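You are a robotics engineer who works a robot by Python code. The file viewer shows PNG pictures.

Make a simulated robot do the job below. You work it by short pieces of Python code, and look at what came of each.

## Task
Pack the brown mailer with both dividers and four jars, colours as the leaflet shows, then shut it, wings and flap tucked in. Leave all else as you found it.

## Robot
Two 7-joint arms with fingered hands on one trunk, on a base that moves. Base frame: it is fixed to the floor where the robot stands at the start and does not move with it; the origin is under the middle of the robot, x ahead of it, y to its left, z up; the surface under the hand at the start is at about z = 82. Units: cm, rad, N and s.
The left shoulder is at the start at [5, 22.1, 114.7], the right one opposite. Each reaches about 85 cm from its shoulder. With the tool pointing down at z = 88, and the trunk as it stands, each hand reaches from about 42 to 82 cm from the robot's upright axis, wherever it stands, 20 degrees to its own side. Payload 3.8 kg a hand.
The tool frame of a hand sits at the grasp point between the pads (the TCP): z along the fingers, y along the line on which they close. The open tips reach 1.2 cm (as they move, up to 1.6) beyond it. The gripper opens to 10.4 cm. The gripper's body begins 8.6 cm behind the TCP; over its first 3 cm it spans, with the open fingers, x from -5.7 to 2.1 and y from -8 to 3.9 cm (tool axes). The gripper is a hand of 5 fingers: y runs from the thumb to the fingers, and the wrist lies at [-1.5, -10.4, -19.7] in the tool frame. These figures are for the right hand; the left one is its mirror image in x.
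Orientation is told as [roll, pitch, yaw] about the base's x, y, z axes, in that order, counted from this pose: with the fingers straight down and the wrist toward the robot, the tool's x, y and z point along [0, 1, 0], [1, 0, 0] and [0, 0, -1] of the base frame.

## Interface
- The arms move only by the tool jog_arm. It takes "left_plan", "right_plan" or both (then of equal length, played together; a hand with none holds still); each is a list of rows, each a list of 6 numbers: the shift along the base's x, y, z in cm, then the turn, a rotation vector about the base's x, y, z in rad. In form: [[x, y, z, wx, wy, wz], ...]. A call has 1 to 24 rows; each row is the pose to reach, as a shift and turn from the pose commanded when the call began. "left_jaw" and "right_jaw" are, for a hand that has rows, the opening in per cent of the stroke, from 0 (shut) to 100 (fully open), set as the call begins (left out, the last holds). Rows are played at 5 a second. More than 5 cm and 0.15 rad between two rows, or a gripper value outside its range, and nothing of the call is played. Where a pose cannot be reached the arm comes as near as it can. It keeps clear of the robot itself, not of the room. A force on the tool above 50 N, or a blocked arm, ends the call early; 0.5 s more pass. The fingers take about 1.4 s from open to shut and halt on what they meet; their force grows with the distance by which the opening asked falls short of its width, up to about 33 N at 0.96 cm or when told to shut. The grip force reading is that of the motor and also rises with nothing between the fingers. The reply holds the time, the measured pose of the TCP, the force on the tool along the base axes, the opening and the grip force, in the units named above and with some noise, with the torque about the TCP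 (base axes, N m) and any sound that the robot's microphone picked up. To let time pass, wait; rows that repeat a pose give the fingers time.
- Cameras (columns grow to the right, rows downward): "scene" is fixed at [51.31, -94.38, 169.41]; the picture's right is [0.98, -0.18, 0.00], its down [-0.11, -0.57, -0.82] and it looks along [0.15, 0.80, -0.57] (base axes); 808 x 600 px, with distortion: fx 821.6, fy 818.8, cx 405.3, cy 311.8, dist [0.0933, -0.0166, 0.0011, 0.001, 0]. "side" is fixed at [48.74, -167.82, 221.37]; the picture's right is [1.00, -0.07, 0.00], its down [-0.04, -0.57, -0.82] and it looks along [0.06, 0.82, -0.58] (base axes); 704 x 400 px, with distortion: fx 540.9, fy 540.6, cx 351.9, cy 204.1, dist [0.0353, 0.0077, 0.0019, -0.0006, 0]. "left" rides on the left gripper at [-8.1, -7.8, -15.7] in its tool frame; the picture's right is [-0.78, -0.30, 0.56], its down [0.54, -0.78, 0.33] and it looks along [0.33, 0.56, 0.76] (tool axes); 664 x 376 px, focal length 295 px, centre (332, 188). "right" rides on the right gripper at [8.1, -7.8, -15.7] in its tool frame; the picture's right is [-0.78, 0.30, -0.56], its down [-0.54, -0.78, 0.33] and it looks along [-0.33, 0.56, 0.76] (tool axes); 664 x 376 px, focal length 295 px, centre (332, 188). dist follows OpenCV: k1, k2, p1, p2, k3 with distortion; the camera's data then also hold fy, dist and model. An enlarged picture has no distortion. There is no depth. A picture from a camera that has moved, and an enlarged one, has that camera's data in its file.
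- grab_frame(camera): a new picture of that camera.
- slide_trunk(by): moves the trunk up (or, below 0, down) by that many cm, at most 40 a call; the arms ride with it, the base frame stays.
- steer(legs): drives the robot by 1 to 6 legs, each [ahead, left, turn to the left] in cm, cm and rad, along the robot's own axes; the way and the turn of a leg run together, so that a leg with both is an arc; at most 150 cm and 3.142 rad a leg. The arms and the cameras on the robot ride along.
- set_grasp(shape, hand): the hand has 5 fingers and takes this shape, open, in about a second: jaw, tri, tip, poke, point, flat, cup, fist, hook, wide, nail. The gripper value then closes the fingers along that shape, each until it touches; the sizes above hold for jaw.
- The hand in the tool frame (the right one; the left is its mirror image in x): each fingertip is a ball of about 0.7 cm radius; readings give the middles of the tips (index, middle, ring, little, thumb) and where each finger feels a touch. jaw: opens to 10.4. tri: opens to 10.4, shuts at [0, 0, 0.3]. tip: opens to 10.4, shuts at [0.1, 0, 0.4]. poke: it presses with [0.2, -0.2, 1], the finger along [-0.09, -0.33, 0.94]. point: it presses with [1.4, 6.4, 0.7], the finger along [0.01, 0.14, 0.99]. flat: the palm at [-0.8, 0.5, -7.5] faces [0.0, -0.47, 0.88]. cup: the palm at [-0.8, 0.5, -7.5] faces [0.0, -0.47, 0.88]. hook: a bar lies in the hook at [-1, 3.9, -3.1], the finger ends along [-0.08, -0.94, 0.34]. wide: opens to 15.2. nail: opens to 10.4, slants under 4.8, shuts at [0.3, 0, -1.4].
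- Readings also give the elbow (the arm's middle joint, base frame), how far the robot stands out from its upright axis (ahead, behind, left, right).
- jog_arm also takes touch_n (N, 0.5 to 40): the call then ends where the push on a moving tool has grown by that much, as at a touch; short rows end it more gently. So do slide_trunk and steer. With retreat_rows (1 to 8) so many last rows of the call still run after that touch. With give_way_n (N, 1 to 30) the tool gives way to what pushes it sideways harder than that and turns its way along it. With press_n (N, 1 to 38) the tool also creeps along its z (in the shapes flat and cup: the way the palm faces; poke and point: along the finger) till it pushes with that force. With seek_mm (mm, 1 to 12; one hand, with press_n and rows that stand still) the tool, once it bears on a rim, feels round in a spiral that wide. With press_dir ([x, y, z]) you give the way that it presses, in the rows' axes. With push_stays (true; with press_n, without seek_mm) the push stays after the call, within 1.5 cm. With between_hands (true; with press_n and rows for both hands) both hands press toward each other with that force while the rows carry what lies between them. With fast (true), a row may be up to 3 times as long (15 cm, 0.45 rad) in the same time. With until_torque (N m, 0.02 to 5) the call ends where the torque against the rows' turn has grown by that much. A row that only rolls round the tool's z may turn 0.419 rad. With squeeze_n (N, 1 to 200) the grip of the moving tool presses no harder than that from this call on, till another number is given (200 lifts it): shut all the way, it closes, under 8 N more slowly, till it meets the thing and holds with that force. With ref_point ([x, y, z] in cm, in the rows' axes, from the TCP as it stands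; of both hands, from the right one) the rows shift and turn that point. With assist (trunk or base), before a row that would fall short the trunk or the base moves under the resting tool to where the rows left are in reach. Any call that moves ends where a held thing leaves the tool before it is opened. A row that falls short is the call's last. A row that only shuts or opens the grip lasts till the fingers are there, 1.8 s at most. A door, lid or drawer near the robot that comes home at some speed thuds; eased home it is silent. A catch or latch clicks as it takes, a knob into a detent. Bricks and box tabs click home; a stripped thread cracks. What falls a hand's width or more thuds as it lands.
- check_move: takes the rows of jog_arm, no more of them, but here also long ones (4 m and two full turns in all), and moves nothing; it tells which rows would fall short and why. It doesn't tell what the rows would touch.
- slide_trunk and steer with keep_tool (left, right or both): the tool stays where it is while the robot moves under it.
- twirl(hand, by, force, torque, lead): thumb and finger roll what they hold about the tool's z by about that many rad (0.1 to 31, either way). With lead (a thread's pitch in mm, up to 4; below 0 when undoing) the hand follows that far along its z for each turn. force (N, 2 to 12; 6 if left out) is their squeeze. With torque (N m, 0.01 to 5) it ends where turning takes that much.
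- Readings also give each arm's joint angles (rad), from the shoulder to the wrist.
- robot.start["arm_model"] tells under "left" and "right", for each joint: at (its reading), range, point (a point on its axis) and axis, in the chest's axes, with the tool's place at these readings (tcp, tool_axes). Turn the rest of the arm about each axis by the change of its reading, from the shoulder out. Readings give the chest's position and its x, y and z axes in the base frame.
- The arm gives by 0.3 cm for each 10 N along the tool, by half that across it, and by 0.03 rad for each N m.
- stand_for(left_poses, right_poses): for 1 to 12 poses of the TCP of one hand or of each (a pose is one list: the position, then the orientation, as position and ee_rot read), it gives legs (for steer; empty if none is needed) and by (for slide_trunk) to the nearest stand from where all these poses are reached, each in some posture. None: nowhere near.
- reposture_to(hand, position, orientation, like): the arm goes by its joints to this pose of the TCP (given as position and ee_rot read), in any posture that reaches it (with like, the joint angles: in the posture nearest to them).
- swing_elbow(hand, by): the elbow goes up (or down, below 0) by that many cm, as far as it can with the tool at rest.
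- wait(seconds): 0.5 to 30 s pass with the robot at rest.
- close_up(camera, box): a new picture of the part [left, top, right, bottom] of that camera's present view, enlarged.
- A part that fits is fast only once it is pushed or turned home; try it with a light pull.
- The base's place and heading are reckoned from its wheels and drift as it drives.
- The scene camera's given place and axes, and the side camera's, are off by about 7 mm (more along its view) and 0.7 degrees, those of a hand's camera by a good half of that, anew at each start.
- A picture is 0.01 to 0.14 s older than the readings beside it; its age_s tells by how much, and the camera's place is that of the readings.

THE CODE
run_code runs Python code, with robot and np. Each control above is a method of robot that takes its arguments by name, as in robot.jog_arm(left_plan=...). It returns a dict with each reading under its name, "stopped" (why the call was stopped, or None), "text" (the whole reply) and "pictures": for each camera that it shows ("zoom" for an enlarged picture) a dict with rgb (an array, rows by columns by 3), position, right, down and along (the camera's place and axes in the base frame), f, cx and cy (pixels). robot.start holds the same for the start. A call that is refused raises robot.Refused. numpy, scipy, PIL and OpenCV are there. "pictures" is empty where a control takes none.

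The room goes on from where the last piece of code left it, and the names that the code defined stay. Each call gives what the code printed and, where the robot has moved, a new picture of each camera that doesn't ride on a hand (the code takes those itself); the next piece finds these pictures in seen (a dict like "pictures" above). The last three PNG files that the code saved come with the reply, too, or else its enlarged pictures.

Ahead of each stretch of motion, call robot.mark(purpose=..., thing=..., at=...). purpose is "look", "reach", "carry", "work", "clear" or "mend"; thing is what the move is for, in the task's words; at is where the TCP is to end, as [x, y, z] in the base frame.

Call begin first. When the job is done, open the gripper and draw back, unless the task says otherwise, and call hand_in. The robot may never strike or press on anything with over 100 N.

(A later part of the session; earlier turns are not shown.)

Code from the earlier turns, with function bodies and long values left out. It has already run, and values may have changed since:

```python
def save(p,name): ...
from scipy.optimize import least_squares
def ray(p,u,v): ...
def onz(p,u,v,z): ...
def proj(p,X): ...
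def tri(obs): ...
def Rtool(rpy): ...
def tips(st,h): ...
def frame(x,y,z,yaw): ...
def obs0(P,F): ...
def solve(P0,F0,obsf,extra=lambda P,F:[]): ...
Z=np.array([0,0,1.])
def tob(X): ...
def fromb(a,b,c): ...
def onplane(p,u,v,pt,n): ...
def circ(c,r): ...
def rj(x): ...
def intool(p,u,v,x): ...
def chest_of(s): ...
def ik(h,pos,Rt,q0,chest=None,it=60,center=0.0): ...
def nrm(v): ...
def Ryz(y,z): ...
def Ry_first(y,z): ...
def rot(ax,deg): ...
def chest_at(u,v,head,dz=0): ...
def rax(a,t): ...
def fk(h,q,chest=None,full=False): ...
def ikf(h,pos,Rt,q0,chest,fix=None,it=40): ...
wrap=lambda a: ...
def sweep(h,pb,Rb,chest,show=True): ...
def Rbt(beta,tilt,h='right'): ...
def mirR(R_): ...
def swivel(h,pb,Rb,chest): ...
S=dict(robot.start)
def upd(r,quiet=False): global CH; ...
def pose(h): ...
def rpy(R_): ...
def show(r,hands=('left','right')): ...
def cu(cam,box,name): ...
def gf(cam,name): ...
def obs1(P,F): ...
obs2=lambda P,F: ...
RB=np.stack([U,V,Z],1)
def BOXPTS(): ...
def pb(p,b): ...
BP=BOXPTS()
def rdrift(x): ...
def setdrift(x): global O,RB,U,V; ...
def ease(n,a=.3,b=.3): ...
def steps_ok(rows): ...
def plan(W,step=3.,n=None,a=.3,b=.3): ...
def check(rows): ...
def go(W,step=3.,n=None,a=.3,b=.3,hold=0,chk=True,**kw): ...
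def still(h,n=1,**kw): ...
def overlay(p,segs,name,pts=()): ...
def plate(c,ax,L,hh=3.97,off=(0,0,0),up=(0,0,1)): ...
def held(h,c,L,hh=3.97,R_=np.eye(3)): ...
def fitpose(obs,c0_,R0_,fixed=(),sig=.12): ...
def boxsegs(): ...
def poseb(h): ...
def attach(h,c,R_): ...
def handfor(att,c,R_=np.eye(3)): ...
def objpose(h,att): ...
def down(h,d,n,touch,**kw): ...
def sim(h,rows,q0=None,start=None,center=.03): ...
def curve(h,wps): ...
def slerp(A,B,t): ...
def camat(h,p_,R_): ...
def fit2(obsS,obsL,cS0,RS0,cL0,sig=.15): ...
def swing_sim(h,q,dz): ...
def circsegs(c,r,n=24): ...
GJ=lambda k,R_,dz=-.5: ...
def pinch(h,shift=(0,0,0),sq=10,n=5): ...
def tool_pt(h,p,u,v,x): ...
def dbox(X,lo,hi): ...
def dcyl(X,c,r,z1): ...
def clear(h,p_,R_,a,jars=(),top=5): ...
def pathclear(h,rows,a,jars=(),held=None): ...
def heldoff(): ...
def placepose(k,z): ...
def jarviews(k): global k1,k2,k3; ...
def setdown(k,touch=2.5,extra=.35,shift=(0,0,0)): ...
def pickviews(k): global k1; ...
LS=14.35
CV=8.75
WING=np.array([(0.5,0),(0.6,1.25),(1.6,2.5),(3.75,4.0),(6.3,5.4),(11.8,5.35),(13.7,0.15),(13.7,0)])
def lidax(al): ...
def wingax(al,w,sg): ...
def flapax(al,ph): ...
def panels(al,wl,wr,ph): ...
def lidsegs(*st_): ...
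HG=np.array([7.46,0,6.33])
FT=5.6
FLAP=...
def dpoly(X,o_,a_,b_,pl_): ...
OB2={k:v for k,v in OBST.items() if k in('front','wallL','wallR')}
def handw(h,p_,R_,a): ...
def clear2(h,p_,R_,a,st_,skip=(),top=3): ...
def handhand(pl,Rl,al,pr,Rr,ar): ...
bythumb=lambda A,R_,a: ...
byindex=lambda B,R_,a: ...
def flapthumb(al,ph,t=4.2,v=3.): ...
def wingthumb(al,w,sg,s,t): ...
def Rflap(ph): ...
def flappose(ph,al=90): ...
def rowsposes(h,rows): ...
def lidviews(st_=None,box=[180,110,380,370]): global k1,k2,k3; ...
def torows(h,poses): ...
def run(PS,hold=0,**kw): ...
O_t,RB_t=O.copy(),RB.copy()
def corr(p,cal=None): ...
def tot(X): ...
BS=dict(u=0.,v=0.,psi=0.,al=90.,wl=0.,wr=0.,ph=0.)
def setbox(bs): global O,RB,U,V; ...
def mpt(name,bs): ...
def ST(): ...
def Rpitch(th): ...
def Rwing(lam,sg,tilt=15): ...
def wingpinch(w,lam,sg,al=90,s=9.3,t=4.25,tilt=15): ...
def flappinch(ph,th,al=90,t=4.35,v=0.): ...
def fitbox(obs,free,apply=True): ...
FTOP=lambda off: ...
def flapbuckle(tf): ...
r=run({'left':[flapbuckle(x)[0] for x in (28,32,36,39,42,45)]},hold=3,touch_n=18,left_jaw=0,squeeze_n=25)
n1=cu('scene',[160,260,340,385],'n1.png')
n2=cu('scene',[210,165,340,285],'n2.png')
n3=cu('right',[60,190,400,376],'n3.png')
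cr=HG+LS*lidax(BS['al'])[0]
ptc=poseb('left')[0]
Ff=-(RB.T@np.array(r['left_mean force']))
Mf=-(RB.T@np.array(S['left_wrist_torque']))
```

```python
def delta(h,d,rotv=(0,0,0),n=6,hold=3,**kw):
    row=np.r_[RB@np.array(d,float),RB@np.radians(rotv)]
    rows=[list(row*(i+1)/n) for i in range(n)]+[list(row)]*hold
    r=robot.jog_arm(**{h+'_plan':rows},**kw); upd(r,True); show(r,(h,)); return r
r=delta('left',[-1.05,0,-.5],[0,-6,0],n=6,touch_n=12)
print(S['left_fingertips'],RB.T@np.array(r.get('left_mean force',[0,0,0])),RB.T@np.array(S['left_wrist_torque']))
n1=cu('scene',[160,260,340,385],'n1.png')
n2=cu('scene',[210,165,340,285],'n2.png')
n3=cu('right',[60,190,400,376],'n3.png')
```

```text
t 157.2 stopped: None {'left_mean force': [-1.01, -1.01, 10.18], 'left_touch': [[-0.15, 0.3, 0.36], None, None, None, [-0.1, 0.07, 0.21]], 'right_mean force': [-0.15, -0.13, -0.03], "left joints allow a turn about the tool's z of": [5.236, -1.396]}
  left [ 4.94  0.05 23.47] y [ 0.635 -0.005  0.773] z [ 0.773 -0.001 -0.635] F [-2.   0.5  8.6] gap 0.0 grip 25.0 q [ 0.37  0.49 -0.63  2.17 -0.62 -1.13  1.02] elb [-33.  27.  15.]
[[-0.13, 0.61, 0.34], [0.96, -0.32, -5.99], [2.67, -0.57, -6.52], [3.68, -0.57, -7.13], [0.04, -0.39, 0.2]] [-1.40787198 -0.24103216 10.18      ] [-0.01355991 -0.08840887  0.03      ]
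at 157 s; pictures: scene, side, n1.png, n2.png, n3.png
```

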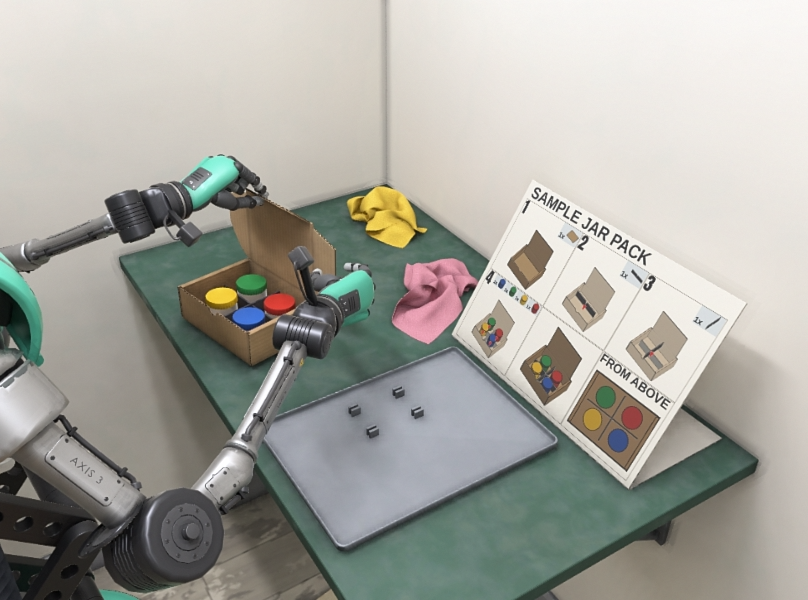

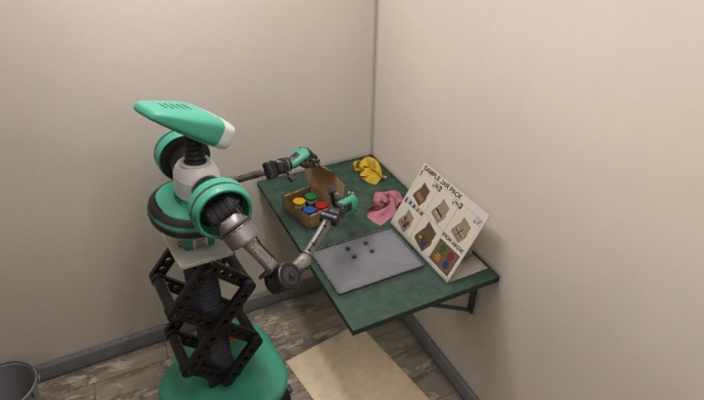

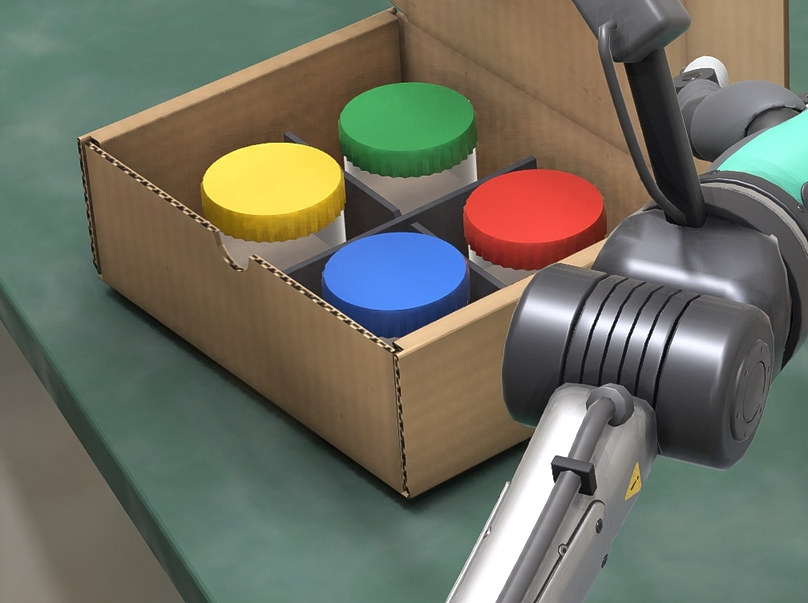

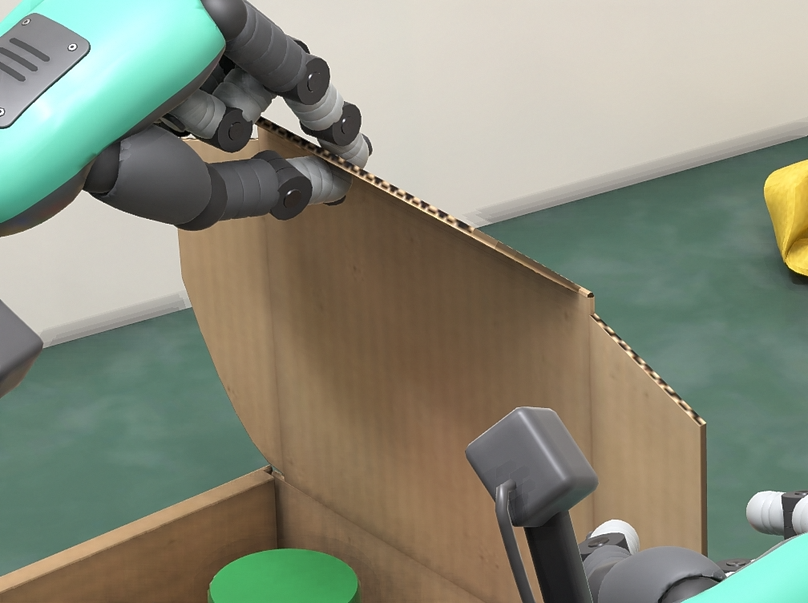

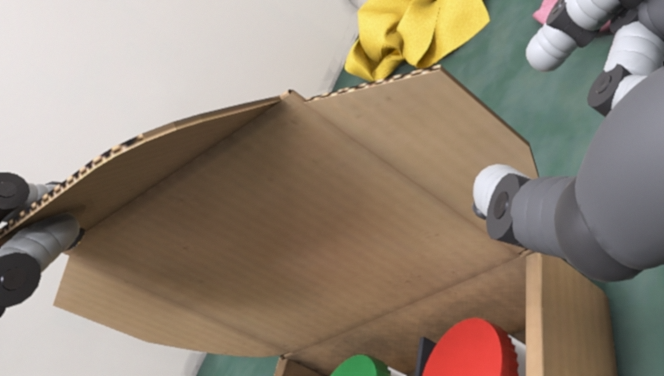

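```python
import inspect
k1=cu('scene',[140,110,400,390],'k1.png'); k2=gf('right','k2.png'); k3=gf('left','k3.png')
show(S,('left','right'))
```

```text
t 157.2 stopped: None {"right joints allow a turn about the tool's z of": [3.142, -2.269], 'left_mean force': [-1.01, -1.01, 10.18], 'right_mean force': [-0.15, -0.13, -0.03], 'right_touch': [[0.03, 2.59, 0.38], None, None, None, [-0.03, -2.84, 0.26]], 'stopped in row 3 (right hand)': "the force on the tool changed by as much as was asked; the commanded pose now lies on the row's line, as far along as the tool got", "left joints allow a turn about the tool's z of": [5.236, -1.396], 'left_touch': [[-0.15, 0.3, 0.36], None, None, None, [-0.1, 0.07, 0.21]], 'stopped in row 15 (right hand)': "the force on the tool changed by as much as was asked; the commanded pose now lies on the row's line, as far along as the tool got", 'stopped in row 17 (right hand)': "the force on the tool changed by as much as was asked; the commanded pose now lies on the row's line, as far along as the tool got", 'stopped in row 16 (right hand)': "the force on the tool changed by as much as was asked; the commanded pose now lies on the row's line, as far along as the tool got"}
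  left [ 4.94  0.05 23.47] y [ 0.635 -0.005  0.773] z [ 0.773 -0.001 -0.635] F [-2.   0.5  8.6] gap 0.0 grip 25.0 q [ 0.37  0.49 -0.63  2.17 -0.62 -1.13  1.02] elb [-33.  27.  15.]
  right [  4.81 -17.42  17.04] y [ 0.912 -0.41   0.005] z [ 0.397  0.879 -0.263] F [ 0.5  0.4 -0.2] gap 3.55 grip 0.0 q [ 0.47  0.59 -0.62  1.76  0.75 -0.37  1.37] elb [-43. -44.  18.]
at 157 s; pictures: k1.png, k2.png, k3.png
```

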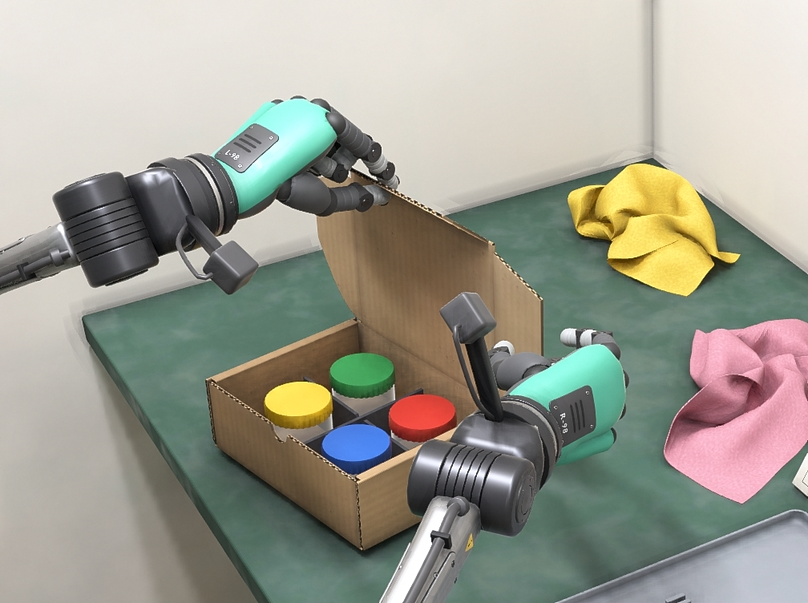

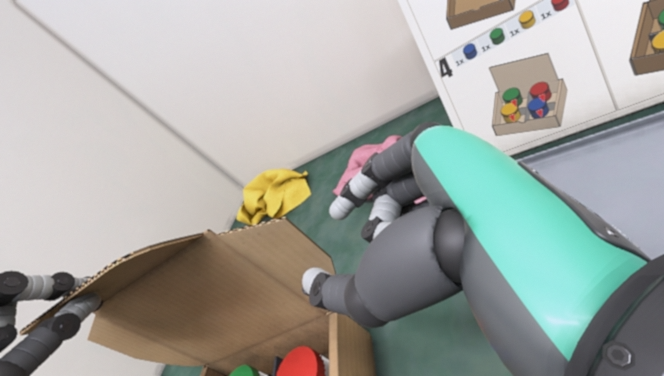

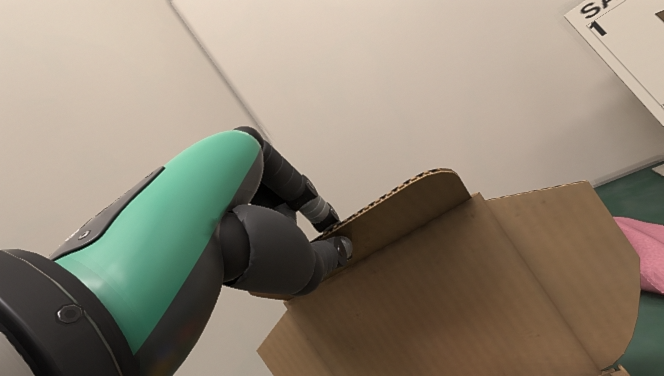

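```python
def tipxf(X,tp):
    c=np.array([7.47,0,0]); return c+rax(np.array([0,1.,0]),np.radians(tp))@(np.array(X)-c)
def fitbox2(obs,free,apply=True):
    cs={id(o[0]):corr(o[0]) for o in obs}
    B0=dict(BS); B0.setdefault('tip',0.)
    def res(x):
        bs=dict(B0,**dict(zip(free,x))); O_=O_t+RB_t@[bs['u'],bs['v'],0]; R_=rax(Z,np.radians(bs['psi']))@RB_t; out=[]
        W=lambda nm:O_+R_@tipxf(mpt(nm,bs),bs['tip'])
        for p,nm,u,v in obs:
            if nm[0]=='line':
                A,B=proj(cs[id(p)],[W(nm[1]),W(nm[2])]); e=(B-A)/np.linalg.norm(B-A); out.append(((u-A[0])*e[1]-(v-A[1])*e[0])/2)
            else: out+=list((proj(cs[id(p)],W(nm))[0]-[u,v])/2)
        return np.array(out)
    s__=least_squares(res,[B0[k] for k in free],loss='soft_l1',f_scale=1.5); sd_=np.sqrt(np.diag(np.linalg.pinv(s__.jac.T@s__.jac)))
    print({k:(round(float(x),2),round(float(e),2)) for k,x,e in zip(free,s__.x,sd_)},s__.fun.round(1))
    if apply: BS.update(dict(zip(free,map(float,s__.x)))); setbox(BS)
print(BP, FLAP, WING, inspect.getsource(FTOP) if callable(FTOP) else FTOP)
print(tipxf([-7.47,0,0],2))
j1=cu('scene',[195,255,345,385],'j1.png')
j2=cu('scene',[225,155,335,255],'j2.png')
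```

```text
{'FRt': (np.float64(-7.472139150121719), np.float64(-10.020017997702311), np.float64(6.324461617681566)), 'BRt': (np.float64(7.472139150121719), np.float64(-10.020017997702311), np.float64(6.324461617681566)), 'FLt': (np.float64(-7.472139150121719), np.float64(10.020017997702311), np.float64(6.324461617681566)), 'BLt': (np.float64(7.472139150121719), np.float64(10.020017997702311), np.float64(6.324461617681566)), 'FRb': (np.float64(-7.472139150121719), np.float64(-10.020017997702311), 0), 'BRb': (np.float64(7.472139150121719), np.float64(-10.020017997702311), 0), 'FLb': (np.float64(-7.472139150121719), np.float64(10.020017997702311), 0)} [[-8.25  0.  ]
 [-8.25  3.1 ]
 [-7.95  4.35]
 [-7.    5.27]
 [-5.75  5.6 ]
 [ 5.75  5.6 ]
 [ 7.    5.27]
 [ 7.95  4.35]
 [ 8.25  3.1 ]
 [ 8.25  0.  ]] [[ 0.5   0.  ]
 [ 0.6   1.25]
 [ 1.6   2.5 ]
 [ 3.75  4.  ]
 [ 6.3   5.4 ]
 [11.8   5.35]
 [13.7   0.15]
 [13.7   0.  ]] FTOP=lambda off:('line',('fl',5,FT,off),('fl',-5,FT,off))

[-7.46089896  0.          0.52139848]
at 157 s; pictures: j1.png, j2.png
```

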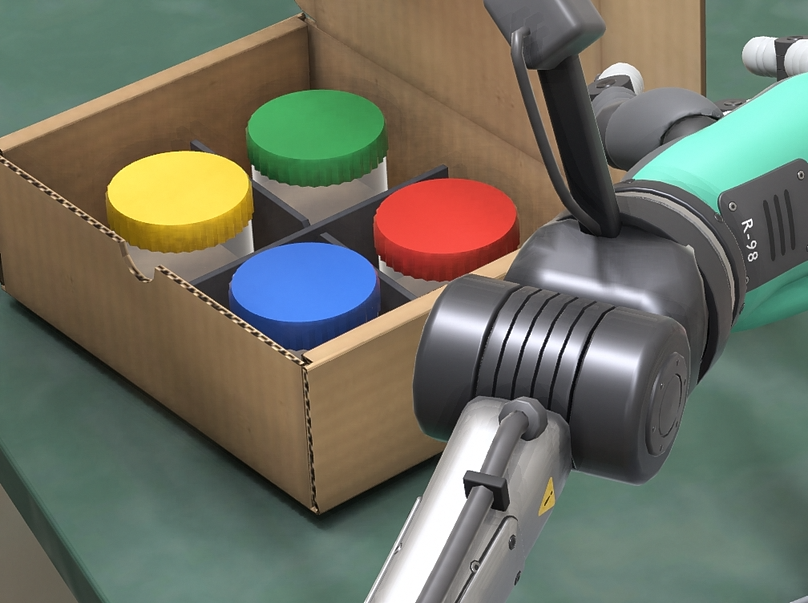

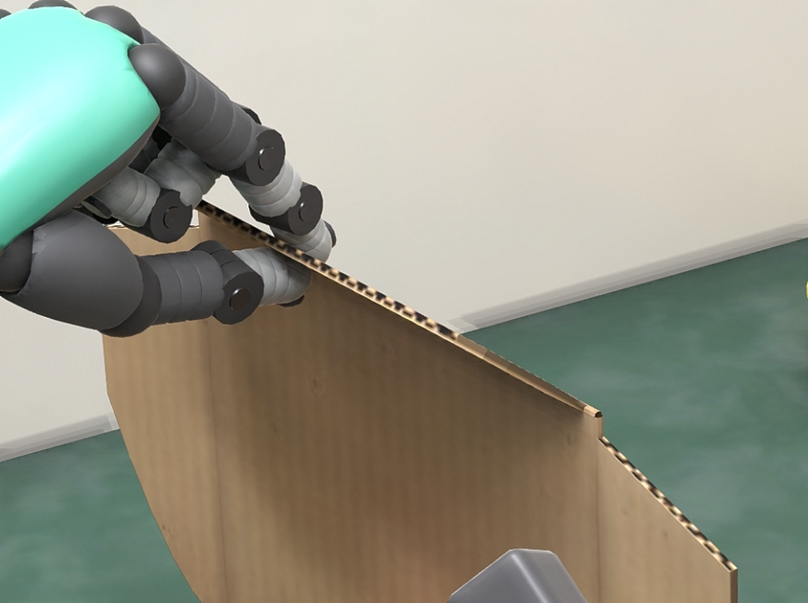

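```python
obs=[(j1,'FRt',304,364),(j1,'FRb',317,515),(j1,'FLt',0,152),(j1,'BLt',304,14),
(j2,('lid',LS,-CV),600,413),(j2,('wr',11.8,5.35),737,568),(j2,FTOP(0),400,303),(j2,FTOP(0),260,231),
(k3,('wr',11.8,5.35),589,182),(k3,('wl',11.8,5.35),258,351),(k3,('lid',LS,-CV),480,195),(k3,FTOP(0),400,190),(k3,FTOP(0),360,215)]
fitbox2(obs,['u','v','psi','tip','al','ph'],apply=False)
BS['tip']=0
fitbox2(obs,['u','v','psi','tip','al','ph','wl','wr'],apply=False)
print(tips(S,'left'))
```

```text
{'u': (-0.12, 0.09), 'v': (-0.31, 0.08), 'psi': (13.46, 0.22), 'tip': (2.93, 0.46), 'al': (89.67, 0.6), 'ph': (50.21, 0.86)} [ 1.   2.9  0.2  0.  -9.1 -4.1  0.1 -0.9  0.6  1.  -0.4  0.6  1.2  0.1
 -2.2 -2.3 -0.4 -2.5 -1.7 -2.4 -2.5 -2.4]
{'u': (-0.1, 0.09), 'v': (-0.3, 0.09), 'psi': (13.36, 0.24), 'tip': (2.84, 0.47), 'al': (89.8, 0.61), 'ph': (50.4, 1.0), 'wl': (6.53, 3.44), 'wr': (-0.66, 1.04)} [ 0.8  3.   0.1  0.1 -8.9 -4.1  0.5 -1.   0.8  0.9 -0.3  0.6  1.3  0.
 -2.2 -2.3 -1.6 -0.8 -1.7 -2.5 -2.4 -2.3]
[[ 51.3271708   28.44624767 106.03506038]
 [ 46.22024574  26.18151212 109.33842069]
 [ 44.77317165  27.25452538 109.48714571]
 [ 43.80793274  27.80955854 109.87759678]
 [ 50.62007136  28.16040619 105.35182907]]
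at 157 s; pictures: none, as the robot has not moved
```

```python
p0,R0=poseb('left')
print(p0, flappinch(51.6,50.6,93.9)[0])
for al,ph,th in [(90,55,52),(86,62,54),(84,70,56),(84,78,57)]:
    p_,R_=flappinch(ph,th,al)
    print(al,ph,p_.round(2),clear2('left',p_,R_,0.85,(al,0,0,ph),top=5))
print(OB2)
```

```text
[ 4.94156101  0.04517123 23.46593641] [ 4.95589474  0.         23.79018221]
90 55 [ 3.63  0.   23.38] [(-0.02, 'flap', 'ttip'), (3.52, 'lid', 'itip'), (9.12, 'wingL', 'ttip'), (9.12, 'wingR', 'ttip'), (16.13, 'front', 'tbase')]
86 62 [ 2.21  0.   22.61] [(-0.05, 'flap', 'ttip'), (3.39, 'lid', 'itip'), (9.08, 'wingL', 'itip'), (9.08, 'wingR', 'itip'), (14.87, 'front', 'tbase')]
84 70 [ 1.46  0.   21.84] [(-0.08, 'flap', 'ttip'), (3.27, 'lid', 'itip'), (8.89, 'wingL', 'lit'), (8.99, 'wingR', 'itip'), (13.77, 'front', 'tbase')]
84 78 [ 1.35  0.   21.24] [(-0.13, 'flap', 'ttip'), (3.17, 'lid', 'itip'), (8.66, 'wingL', 'lit'), (8.92, 'wingR', 'itip'), (13.04, 'front', 'tbase')]
{'front': ([-7.47, -10, 0], [-7.15, 10, 6.33]), 'wallL': ([-7.47, 9.0, 0], [7.47, 10, 6.33]), 'wallR': ([-7.47, -10, 0], [7.47, -9.0, 6.33]), 'table': ([-13.6, -70, -3], [50, 36, 0]), 'wall': ([-100, 35.5, -80], [100, 40, 100]), 'jars': ([-5.8, -7, 0], [6.4, 7, 5])}
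at 157 s; pictures: none, as the robot has not moved
```

```python
p0,R0=poseb('left'); off0=p0-flappinch(51.6,50.6,93.9)[0]
ss=ease(10,.3,.3)
PS=[]
for s in ss:
    al=np.interp(s,[0,.3,.6,.8,1],[93.9,89.5,85.5,84.3,84]); ph=np.interp(s,[0,.3,.6,.8,1],[51.6,54.5,62,70,78]); th=50.6+6.4*s
    p_,R_=flappinch(ph,th,al); PS.append((p_+off0*(1-s),R_))
robot.mark(purpose='work',thing='flap',at=fromb(*PS[-1][0]).tolist())
r=run({'left':PS},hold=2,squeeze_n=18)
print((RB.T@np.array(S['left_mean force'])).round(1), S.get('left_torque'))
j1=cu('scene',[140,110,400,390],'j1.png'); j2=gf('right','j2.png'); j3=gf('left','j3.png')
```

```text
Traceback (most recent call last):
  File "code97", line 9, in <module>
    r=run({'left':PS},hold=2,squeeze_n=18)
  File "code80", line 6, in run
    assert all(steps_ok(x) for x in rows.values())
           ~~~^^^^^^^^^^^^^^^^^^^^^^^^^^^^^^^^^^^^
AssertionError
at 157 s; pictures: none, as the robot has not moved
```

```python
print(torows('left',PS).round(3)); print(R0.round(2)); print(PS[0][1].round(2)); print(RB.round(3))
```

```text
[[-0.095 -0.068 -0.02  -1.025  1.435  0.01 ]
 [-0.378 -0.273 -0.085 -1.021  1.428  0.01 ]
 [-0.844 -0.609 -0.209 -1.013  1.417  0.01 ]
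 [-1.406 -1.015 -0.436 -1.004  1.404  0.01 ]
 [-1.962 -1.416 -0.772 -0.995  1.391  0.01 ]
 [-2.433 -1.757 -1.158 -0.986  1.378  0.01 ]
 [-2.732 -1.977 -1.61  -0.976  1.365  0.01 ]
 [-2.846 -2.064 -1.952 -0.969  1.354  0.01 ]
 [-2.893 -2.101 -2.156 -0.964  1.347  0.01 ]
 [-2.907 -2.112 -2.225 -0.963  1.345  0.01 ]]
[[ 0.   -0.19  0.98]
 [ 1.   -0.01 -0.01]
 [ 0.01  0.98  0.19]]
[[-0.    0.63  0.77]
 [ 1.    0.    0.  ]
 [ 0.    0.77 -0.63]]
[[ 0.816 -0.578  0.   ]
 [ 0.578  0.816  0.   ]
 [ 0.     0.     1.   ]]
at 157 s; pictures: none, as the robot has not moved
```

```python
R0=np.array([[0,1,0],[1,0,0],[0,0,-1.]])
show(S,('left','right'))
names=set()
for k,v in list(globals().items()):
    if inspect.isfunction(v) and v.__globals__ is globals():
        def walk(c):
            names.update(c.co_names)
            for x in c.co_consts:
                if inspect.iscode(x): walk(x)
        walk(v.__code__)
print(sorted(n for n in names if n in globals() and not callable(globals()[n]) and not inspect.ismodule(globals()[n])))
```

```text
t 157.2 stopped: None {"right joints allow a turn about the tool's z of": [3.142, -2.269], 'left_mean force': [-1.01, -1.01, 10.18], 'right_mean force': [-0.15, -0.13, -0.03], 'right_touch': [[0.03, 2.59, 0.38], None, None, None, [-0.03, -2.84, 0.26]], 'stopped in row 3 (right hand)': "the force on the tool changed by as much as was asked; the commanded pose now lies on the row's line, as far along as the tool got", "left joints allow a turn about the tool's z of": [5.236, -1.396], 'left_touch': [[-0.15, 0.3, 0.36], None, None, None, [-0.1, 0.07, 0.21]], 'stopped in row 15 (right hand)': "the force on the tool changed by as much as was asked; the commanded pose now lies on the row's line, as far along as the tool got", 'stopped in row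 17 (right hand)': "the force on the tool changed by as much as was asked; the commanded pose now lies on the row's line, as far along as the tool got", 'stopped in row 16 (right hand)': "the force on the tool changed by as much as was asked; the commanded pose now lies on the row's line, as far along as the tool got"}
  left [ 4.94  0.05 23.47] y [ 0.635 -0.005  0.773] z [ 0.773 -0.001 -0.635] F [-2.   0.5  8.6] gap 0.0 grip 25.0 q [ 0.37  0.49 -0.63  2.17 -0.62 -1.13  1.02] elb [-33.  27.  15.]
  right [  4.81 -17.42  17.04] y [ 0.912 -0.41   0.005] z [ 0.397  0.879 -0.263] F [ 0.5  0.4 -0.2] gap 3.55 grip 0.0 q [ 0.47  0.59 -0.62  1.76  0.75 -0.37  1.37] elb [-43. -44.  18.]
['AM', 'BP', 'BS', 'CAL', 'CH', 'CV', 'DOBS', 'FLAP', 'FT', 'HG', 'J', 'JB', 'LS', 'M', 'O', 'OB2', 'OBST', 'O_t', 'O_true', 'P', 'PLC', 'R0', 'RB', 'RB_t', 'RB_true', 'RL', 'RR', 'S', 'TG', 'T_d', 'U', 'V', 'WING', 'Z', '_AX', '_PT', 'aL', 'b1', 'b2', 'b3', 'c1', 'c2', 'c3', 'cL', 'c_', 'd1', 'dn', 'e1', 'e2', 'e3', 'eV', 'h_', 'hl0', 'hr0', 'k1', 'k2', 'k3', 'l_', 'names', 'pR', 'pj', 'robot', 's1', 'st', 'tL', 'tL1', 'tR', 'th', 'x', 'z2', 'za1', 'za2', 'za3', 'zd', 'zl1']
at 157 s; pictures: none, as the robot has not moved
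```

```python
pa,Ra=poseb('left'); assert abs(Ra[0,1]-.635)<.02
rows=torows('left',PS); print(rows[[0,-1]].round(3))
robot.mark(purpose='work',thing='flap',at=fromb(*PS[-1][0]).tolist())
r=run({'left':PS},hold=2,squeeze_n=18)
print((RB.T@np.array(S['left_mean force'])).round(1), S.get('left_torque'))
j1=cu('scene',[140,110,400,390],'j1.png'); j2=gf('right','j2.png'); j3=gf('left','j3.png')
```

```text
[[-9.500e-02 -6.800e-02 -2.000e-02 -1.000e-03 -4.000e-03  4.000e-03]
 [-2.907e+00 -2.112e+00 -2.225e+00  6.200e-02 -9.300e-02  4.000e-03]]
t 159.7 stopped: None {'left_mean force': [-1.63, -0.38, 10.93], 'left_touch': [[-0.2, 0.23, 0.52], None, None, None, [0.0, -0.47, -0.63]], 'right_mean force': [-0.09, 0.11, 0.07], "left joints allow a turn about the tool's z of": [5.585, -1.396]}
  left [ 1.28e+00 -2.00e-02  2.13e+01] y [0.542 0.001 0.84 ] z [ 0.84  -0.003 -0.542] F [-0.9  1.8 10.3] gap 0.0 grip 17.9 q [ 0.22  0.54 -0.7   2.22 -0.92 -1.08  1.22] elb [-37.  28.  14.]
[-1.6  0.6 10.9] None
at 160 s; pictures: scene, side, j1.png, j2.png, j3.png
```

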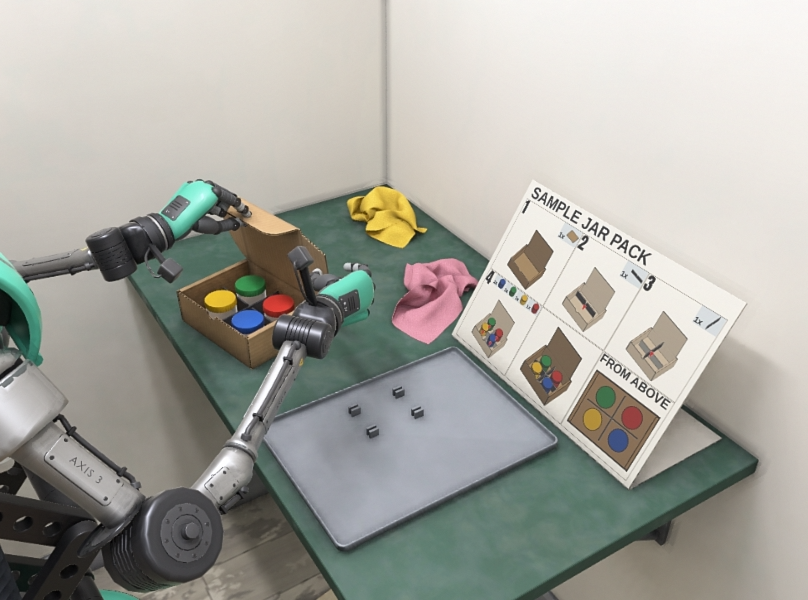

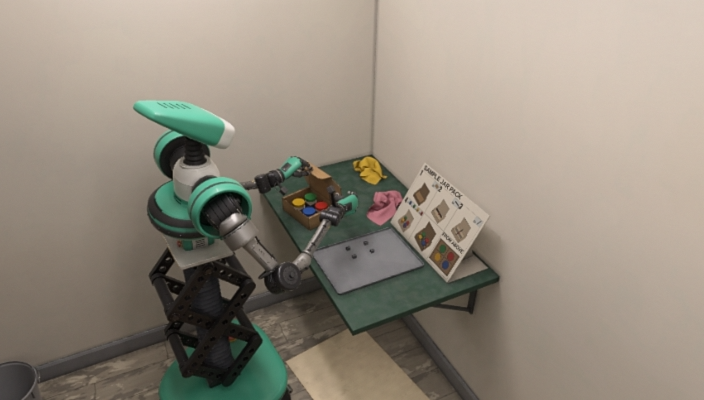

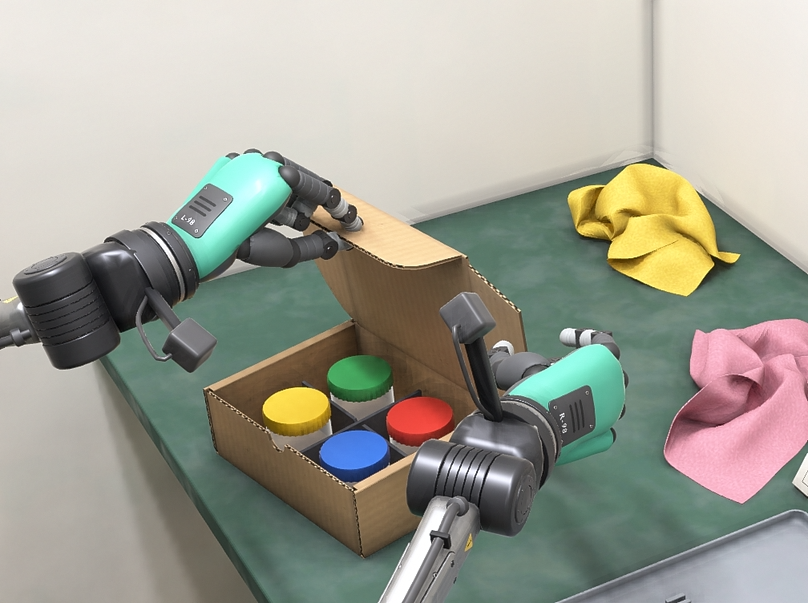

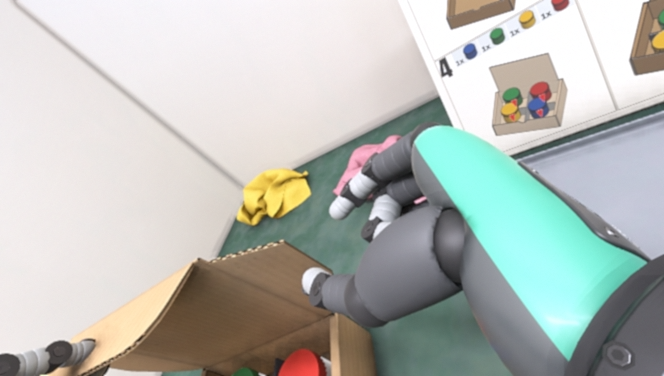

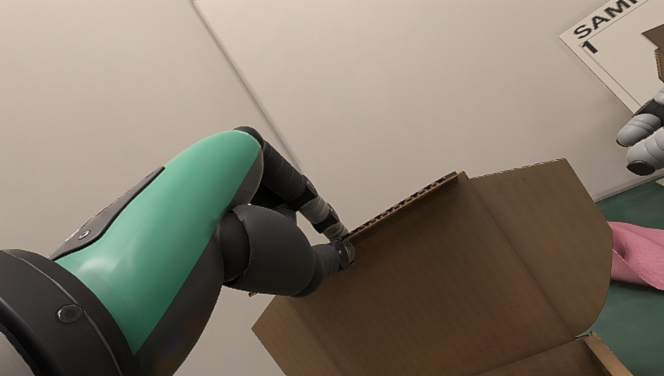

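```python
m1=cu('scene',[185,250,335,380],'m1.png')
m2=cu('scene',[215,175,335,275],'m2.png')
print(tob(tips(S,'left')[0]),tob(tips(S,'left')[4]))
```

```text
[ 1.85 -0.26 21.44] [ 1.11 -0.1  20.56]
at 160 s; pictures: m1.png, m2.png
```

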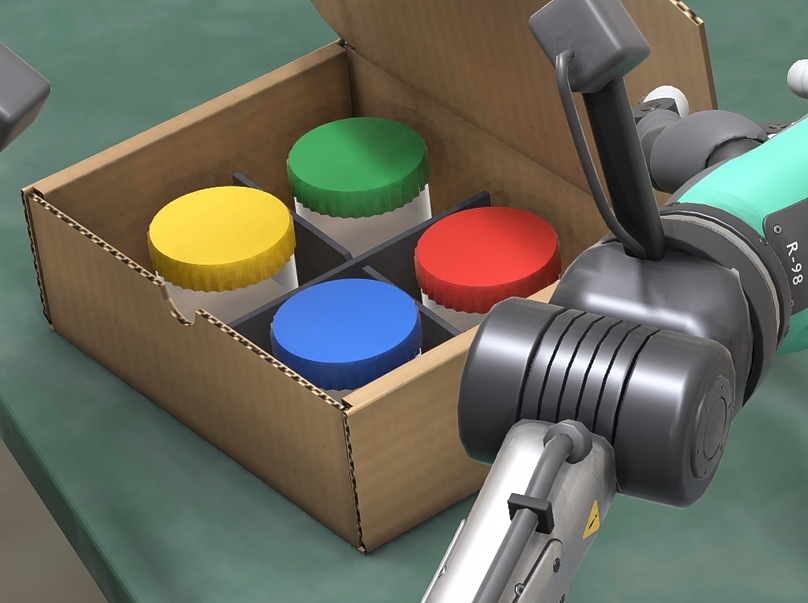

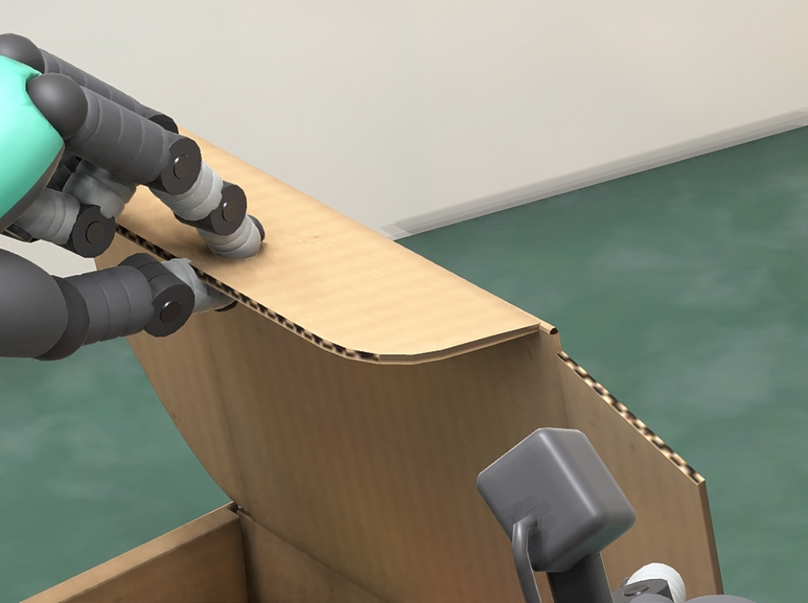

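```python
obs=[(m1,'FRt',346,408),(m1,'FRb',364,553),(m1,'FLt',22,189),(m1,'FLb',51,330),(m1,'BLt',339,40),
(m2,('lid',LS,-CV),553,331),(m2,('wr',11.8,5.35),702,483),(m2,FTOP(0),300,328),(m2,FTOP(0),140,242),
(j3,('wr',11.8,5.35),565,159),(j3,('wl',11.8,5.35),252,328),(j3,('lid',LS,-CV),465,173),(j3,FTOP(0),400,205),(j3,FTOP(0),360,228)]
BS['ph']=75; BS['al']=84
fitbox2(obs,['u','v','psi','tip','al','ph','wl','wr'],apply=False)
fitbox2(obs,['u','v','psi','al','ph'],apply=True)
show(S,('left',)); print(tob(tips(S,'left')[0]),tob(tips(S,'left')[4]))
B=tob(tips(S,'left')[0]); cr=HG+LS*lidax(BS['al'])[0]; d_,m_=flapax(BS['al'],BS['ph']); print('index t',(B-cr)@d_,'off',(B-cr)@m_)
```

```text
{'u': (-0.22, 0.07), 'v': (-0.39, 0.07), 'psi': (13.87, 0.23), 'tip': (0.32, 0.37), 'al': (82.72, 0.5), 'ph': (73.77, 0.89), 'wl': (-0.69, 2.63), 'wr': (-0.26, 0.89)} [ 0.9  2.9  0.8  1.  -0.7 -0.6 -2.9 -3.1  0.8 -0.3  0.4  1.1 -0.2 -0.
  0.8 -1.  -0.7 -0.2 -0.3 -0.2 -1.9 -0.3 -0.1  0.3]
{'u': (-0.18, 0.05), 'v': (-0.35, 0.05), 'psi': (13.71, 0.18), 'al': (83.06, 0.27), 'ph': (73.88, 0.78)} [ 0.5  3.7  0.8  1.5 -0.4 -0.2 -2.2 -2.9  1.2 -0.6  0.2  1.1 -0.1 -0.3
  0.9 -1.2 -0.9 -0.2 -0.6  0.2 -1.9 -0.3 -0.   0.3]
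t 159.7 stopped: None {"right joints allow a turn about the tool's z of": [3.142, -2.269], 'left_mean force': [-1.63, -0.38, 10.93], 'right_mean force': [-0.09, 0.11, 0.07], 'right_touch': [[0.03, 2.59, 0.38], None, None, None, [-0.03, -2.84, 0.26]], 'stopped in row 3 (right hand)': "the force on the tool changed by as much as was asked; the commanded pose now lies on the row's line, as far along as the tool got", "left joints allow a turn about the tool's z of": [5.585, -1.396], 'left_touch': [[-0.2, 0.23, 0.52], None, None, None, [0.0, -0.47, -0.63]], 'stopped in row 15 (right hand)': "the force on the tool changed by as much as was asked; the commanded pose now lies on the row's line, as far along as the tool got", 'stopped in row 17 (right hand)': "the force on the tool changed by as much as was asked; the commanded pose now lies on the row's line, as far along as the tool got", 'stopped in row 16 (right hand)': "the force on the tool changed by as much as was asked; the commanded pose now lies on the row's line, as far along as the tool got"}
  left [ 1.28e+00 -2.00e-02  2.13e+01] y [0.542 0.002 0.84 ] z [ 0.84  -0.002 -0.542] F [-1.   1.8 10.3] gap 0.0 grip 17.9 q [ 0.22  0.54 -0.7   2.22 -0.92 -1.08  1.22] elb [-37.  28.  14.]
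[ 1.85 -0.26 21.44] [ 1.1  -0.1  20.56]
index t 3.96381781261011 off 0.2358128473545681
at 160 s; pictures: none, as the robot has not moved
```

```python
print([k for k in S if 'orque' in k], [S[k] for k in S if 'orque' in k])
pa,Ra=poseb('left')
def idx(al,ph,t,off): 
    d_,m_=flapax(al,ph); return HG+LS*lidax(al)[0]+t*d_+off*m_+np.array([0,-.2,0])
PS=[]
for a_,ph_ in [(1.85,74.5),(2.95,76),(2.95,79),(2.95,84),(2.95,90),(2.95,95),(2.95,98.5),(2.95,100)]:
    t_=3.96-.65*np.radians(ph_-74)
    PS.append((idx(83,ph_,t_,.75)-Ra@[-.2,a_,.45],Ra))
print(np.array([p[0] for p in PS]).round(2),pa)
print(clear2('left',*PS[-1],2.95,(83,0,0,100),top=5))
robot.mark(purpose='work',thing='flap',at=fromb(*PS[-1][0]).tolist())
r=run({'left':PS},hold=3,left_jaw=44)
print((RB.T@np.array(S['left_mean force'])).round(2), tob(tips(S,'left')[0]),[(k,S[k]) for k in S if 'orque' in k])
m2=cu('scene',[215,175,335,275],'m2.png'); j2=gf('right','j2.png'); j3=gf('left','j3.png')
```

```text
['left_wrist_torque', 'right_wrist_torque'] [[0.14, -0.26, 0.02], [0.02, 0.01, 0.02]]
[[ 5.300e-01 -0.000e+00  2.059e+01]
 [-8.000e-02 -0.000e+00  1.956e+01]
 [-1.100e-01 -0.000e+00  1.936e+01]
 [-1.200e-01 -0.000e+00  1.902e+01]
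 [-1.100e-01 -0.000e+00  1.862e+01]
 [-6.000e-02 -0.000e+00  1.830e+01]
 [-1.000e-02 -0.000e+00  1.808e+01]
 [ 1.000e-02 -0.000e+00  1.798e+01]] [ 1.27736751 -0.02146415 21.29593641]
[(-0.03, 'flap', 'itip'), (2.97, 'lid', 'itip'), (8.34, 'wingL', 'lit'), (8.74, 'wingR', 'itip'), (9.16, 'front', 'tIP')]
t 162.3 stopped: None {'left_mean force': [-0.07, -1.23, 4.34], 'left_touch': [[-0.2, 3.01, 1.1], None, None, None, None], 'right_mean force': [-0.09, 0.13, -0.11], "left joints allow a turn about the tool's z of": [5.585, -1.571]}
  left [ 0.05 -0.1  17.49] y [ 0.554 -0.002  0.833] z [ 0.833 -0.002 -0.554] F [-0.7 -1.1  4.2] gap 4.48 grip 0.0 q [ 0.16  0.56 -0.73  2.18 -1.02 -1.06  1.32] elb [-39.  29.  14.]
[-0.77 -0.96  4.34] [ 2.04 -0.11 19.78] [('left_wrist_torque', [0.07, -0.1, -0.03]), ('right_wrist_torque', [0.0, 0.01, 0.02])]
at 162 s; pictures: scene, side, m2.png, j2.png, j3.png
```

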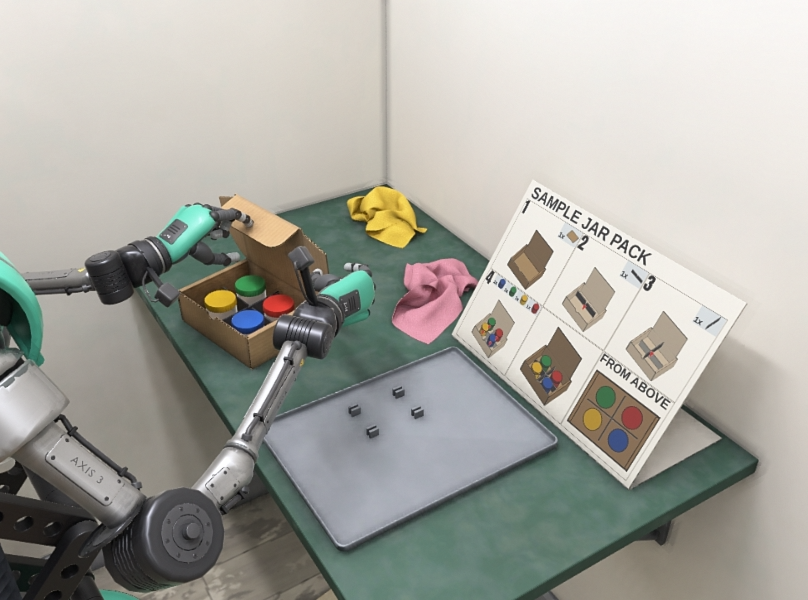

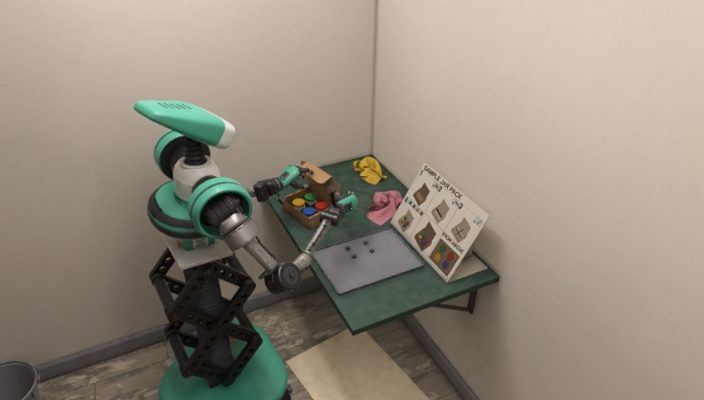

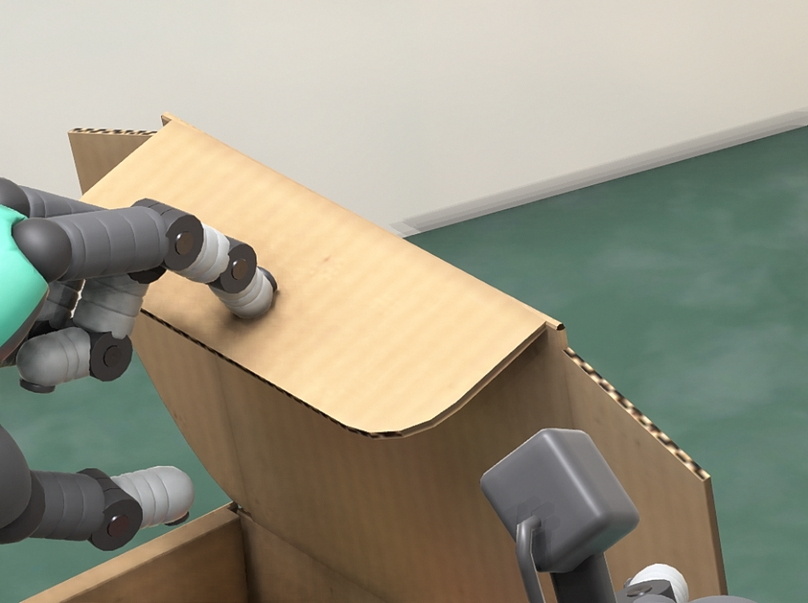

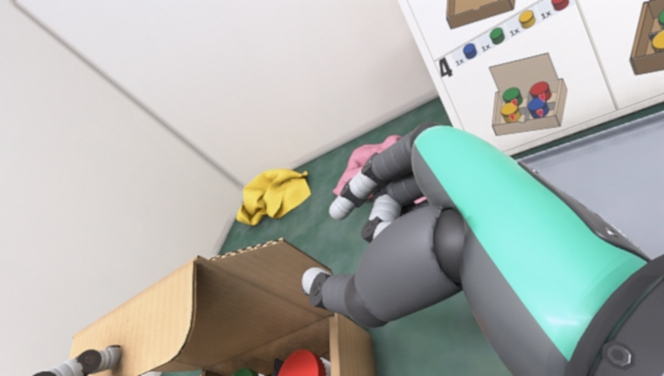

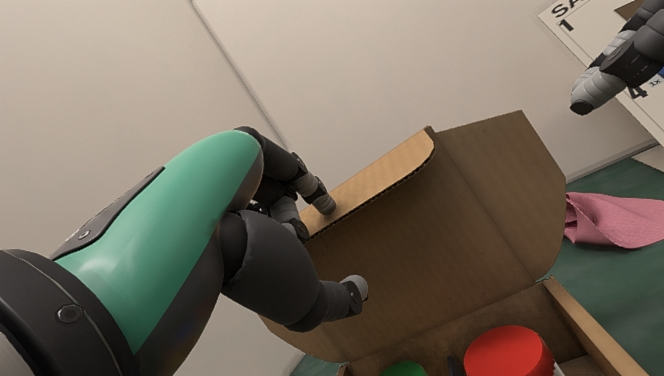

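```python
obs=[(m2,'BLt',229,502),(m2,('lid',LS,-CV),561,326),(m2,('lid',LS,CV),164,116),(m2,('wr',11.8,5.35),708,477),(m2,('wl',11.8,5.35),69,131),(m2,FTOP(0),300,404),(m2,FTOP(0),160,320),
(j3,('wr',11.8,5.35),521,111),(j3,('lid',LS,-CV),430,127),(j3,FTOP(0),380,194),(j3,FTOP(0),330,226)]
BS['ph']=100
fitbox2(obs,['al','ph'],apply=True)
B=tob(tips(S,'left')[0]); cr=HG+LS*lidax(BS['al'])[0]; d_,m_=flapax(BS['al'],BS['ph']); print('index t',(B-cr)@d_,'off',(B-cr)@m_)
C=B-.7*m_; F=-(RB.T@np.array(S['left_mean force'])); print('flap torque',np.cross(C-cr,F)[1],'hinge',np.cross(C-HG,F)[1])
print(RB.T@np.array(S['left_wrist_torque']), np.cross(C-poseb('left')[0],-F)/100)
```

```text
{'al': (84.06, 0.14), 'ph': (106.4, 0.91)} [ 2.1  0.1 -0.2  1.5  0.6 -0.4 -0.2  0.9  0.8  0.2 -0.6  0.6 -1.1 -1.7
 -1.4 -1.4  0.1 -0.1]
index t 3.952276637224264 off 0.734391996564664
flap torque -17.04953684945779 hinge -12.553412913394792
[-0.00049476 -0.12206455 -0.03      ] [ 0.01530587 -0.11057859 -0.0218686 ]
at 162 s; pictures: none, as the robot has not moved
```

```python
pa,Ra=poseb('left')
pL,RLw=wingpinch(0,25,1,al=89); print(pL, pL-4.5*RLw[:,2], poseb('right')[0], wingpinch(0,25,-1,al=89)[0])
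```

```text
[ 7.15889854 13.29764487 15.71658204] [ 5.32191801 17.23706231 16.88126774] [  5.10404356 -17.40073774  16.90593641] [  7.15889854 -13.29764487  15.71658204]
at 162 s; pictures: none, as the robot has not moved
```

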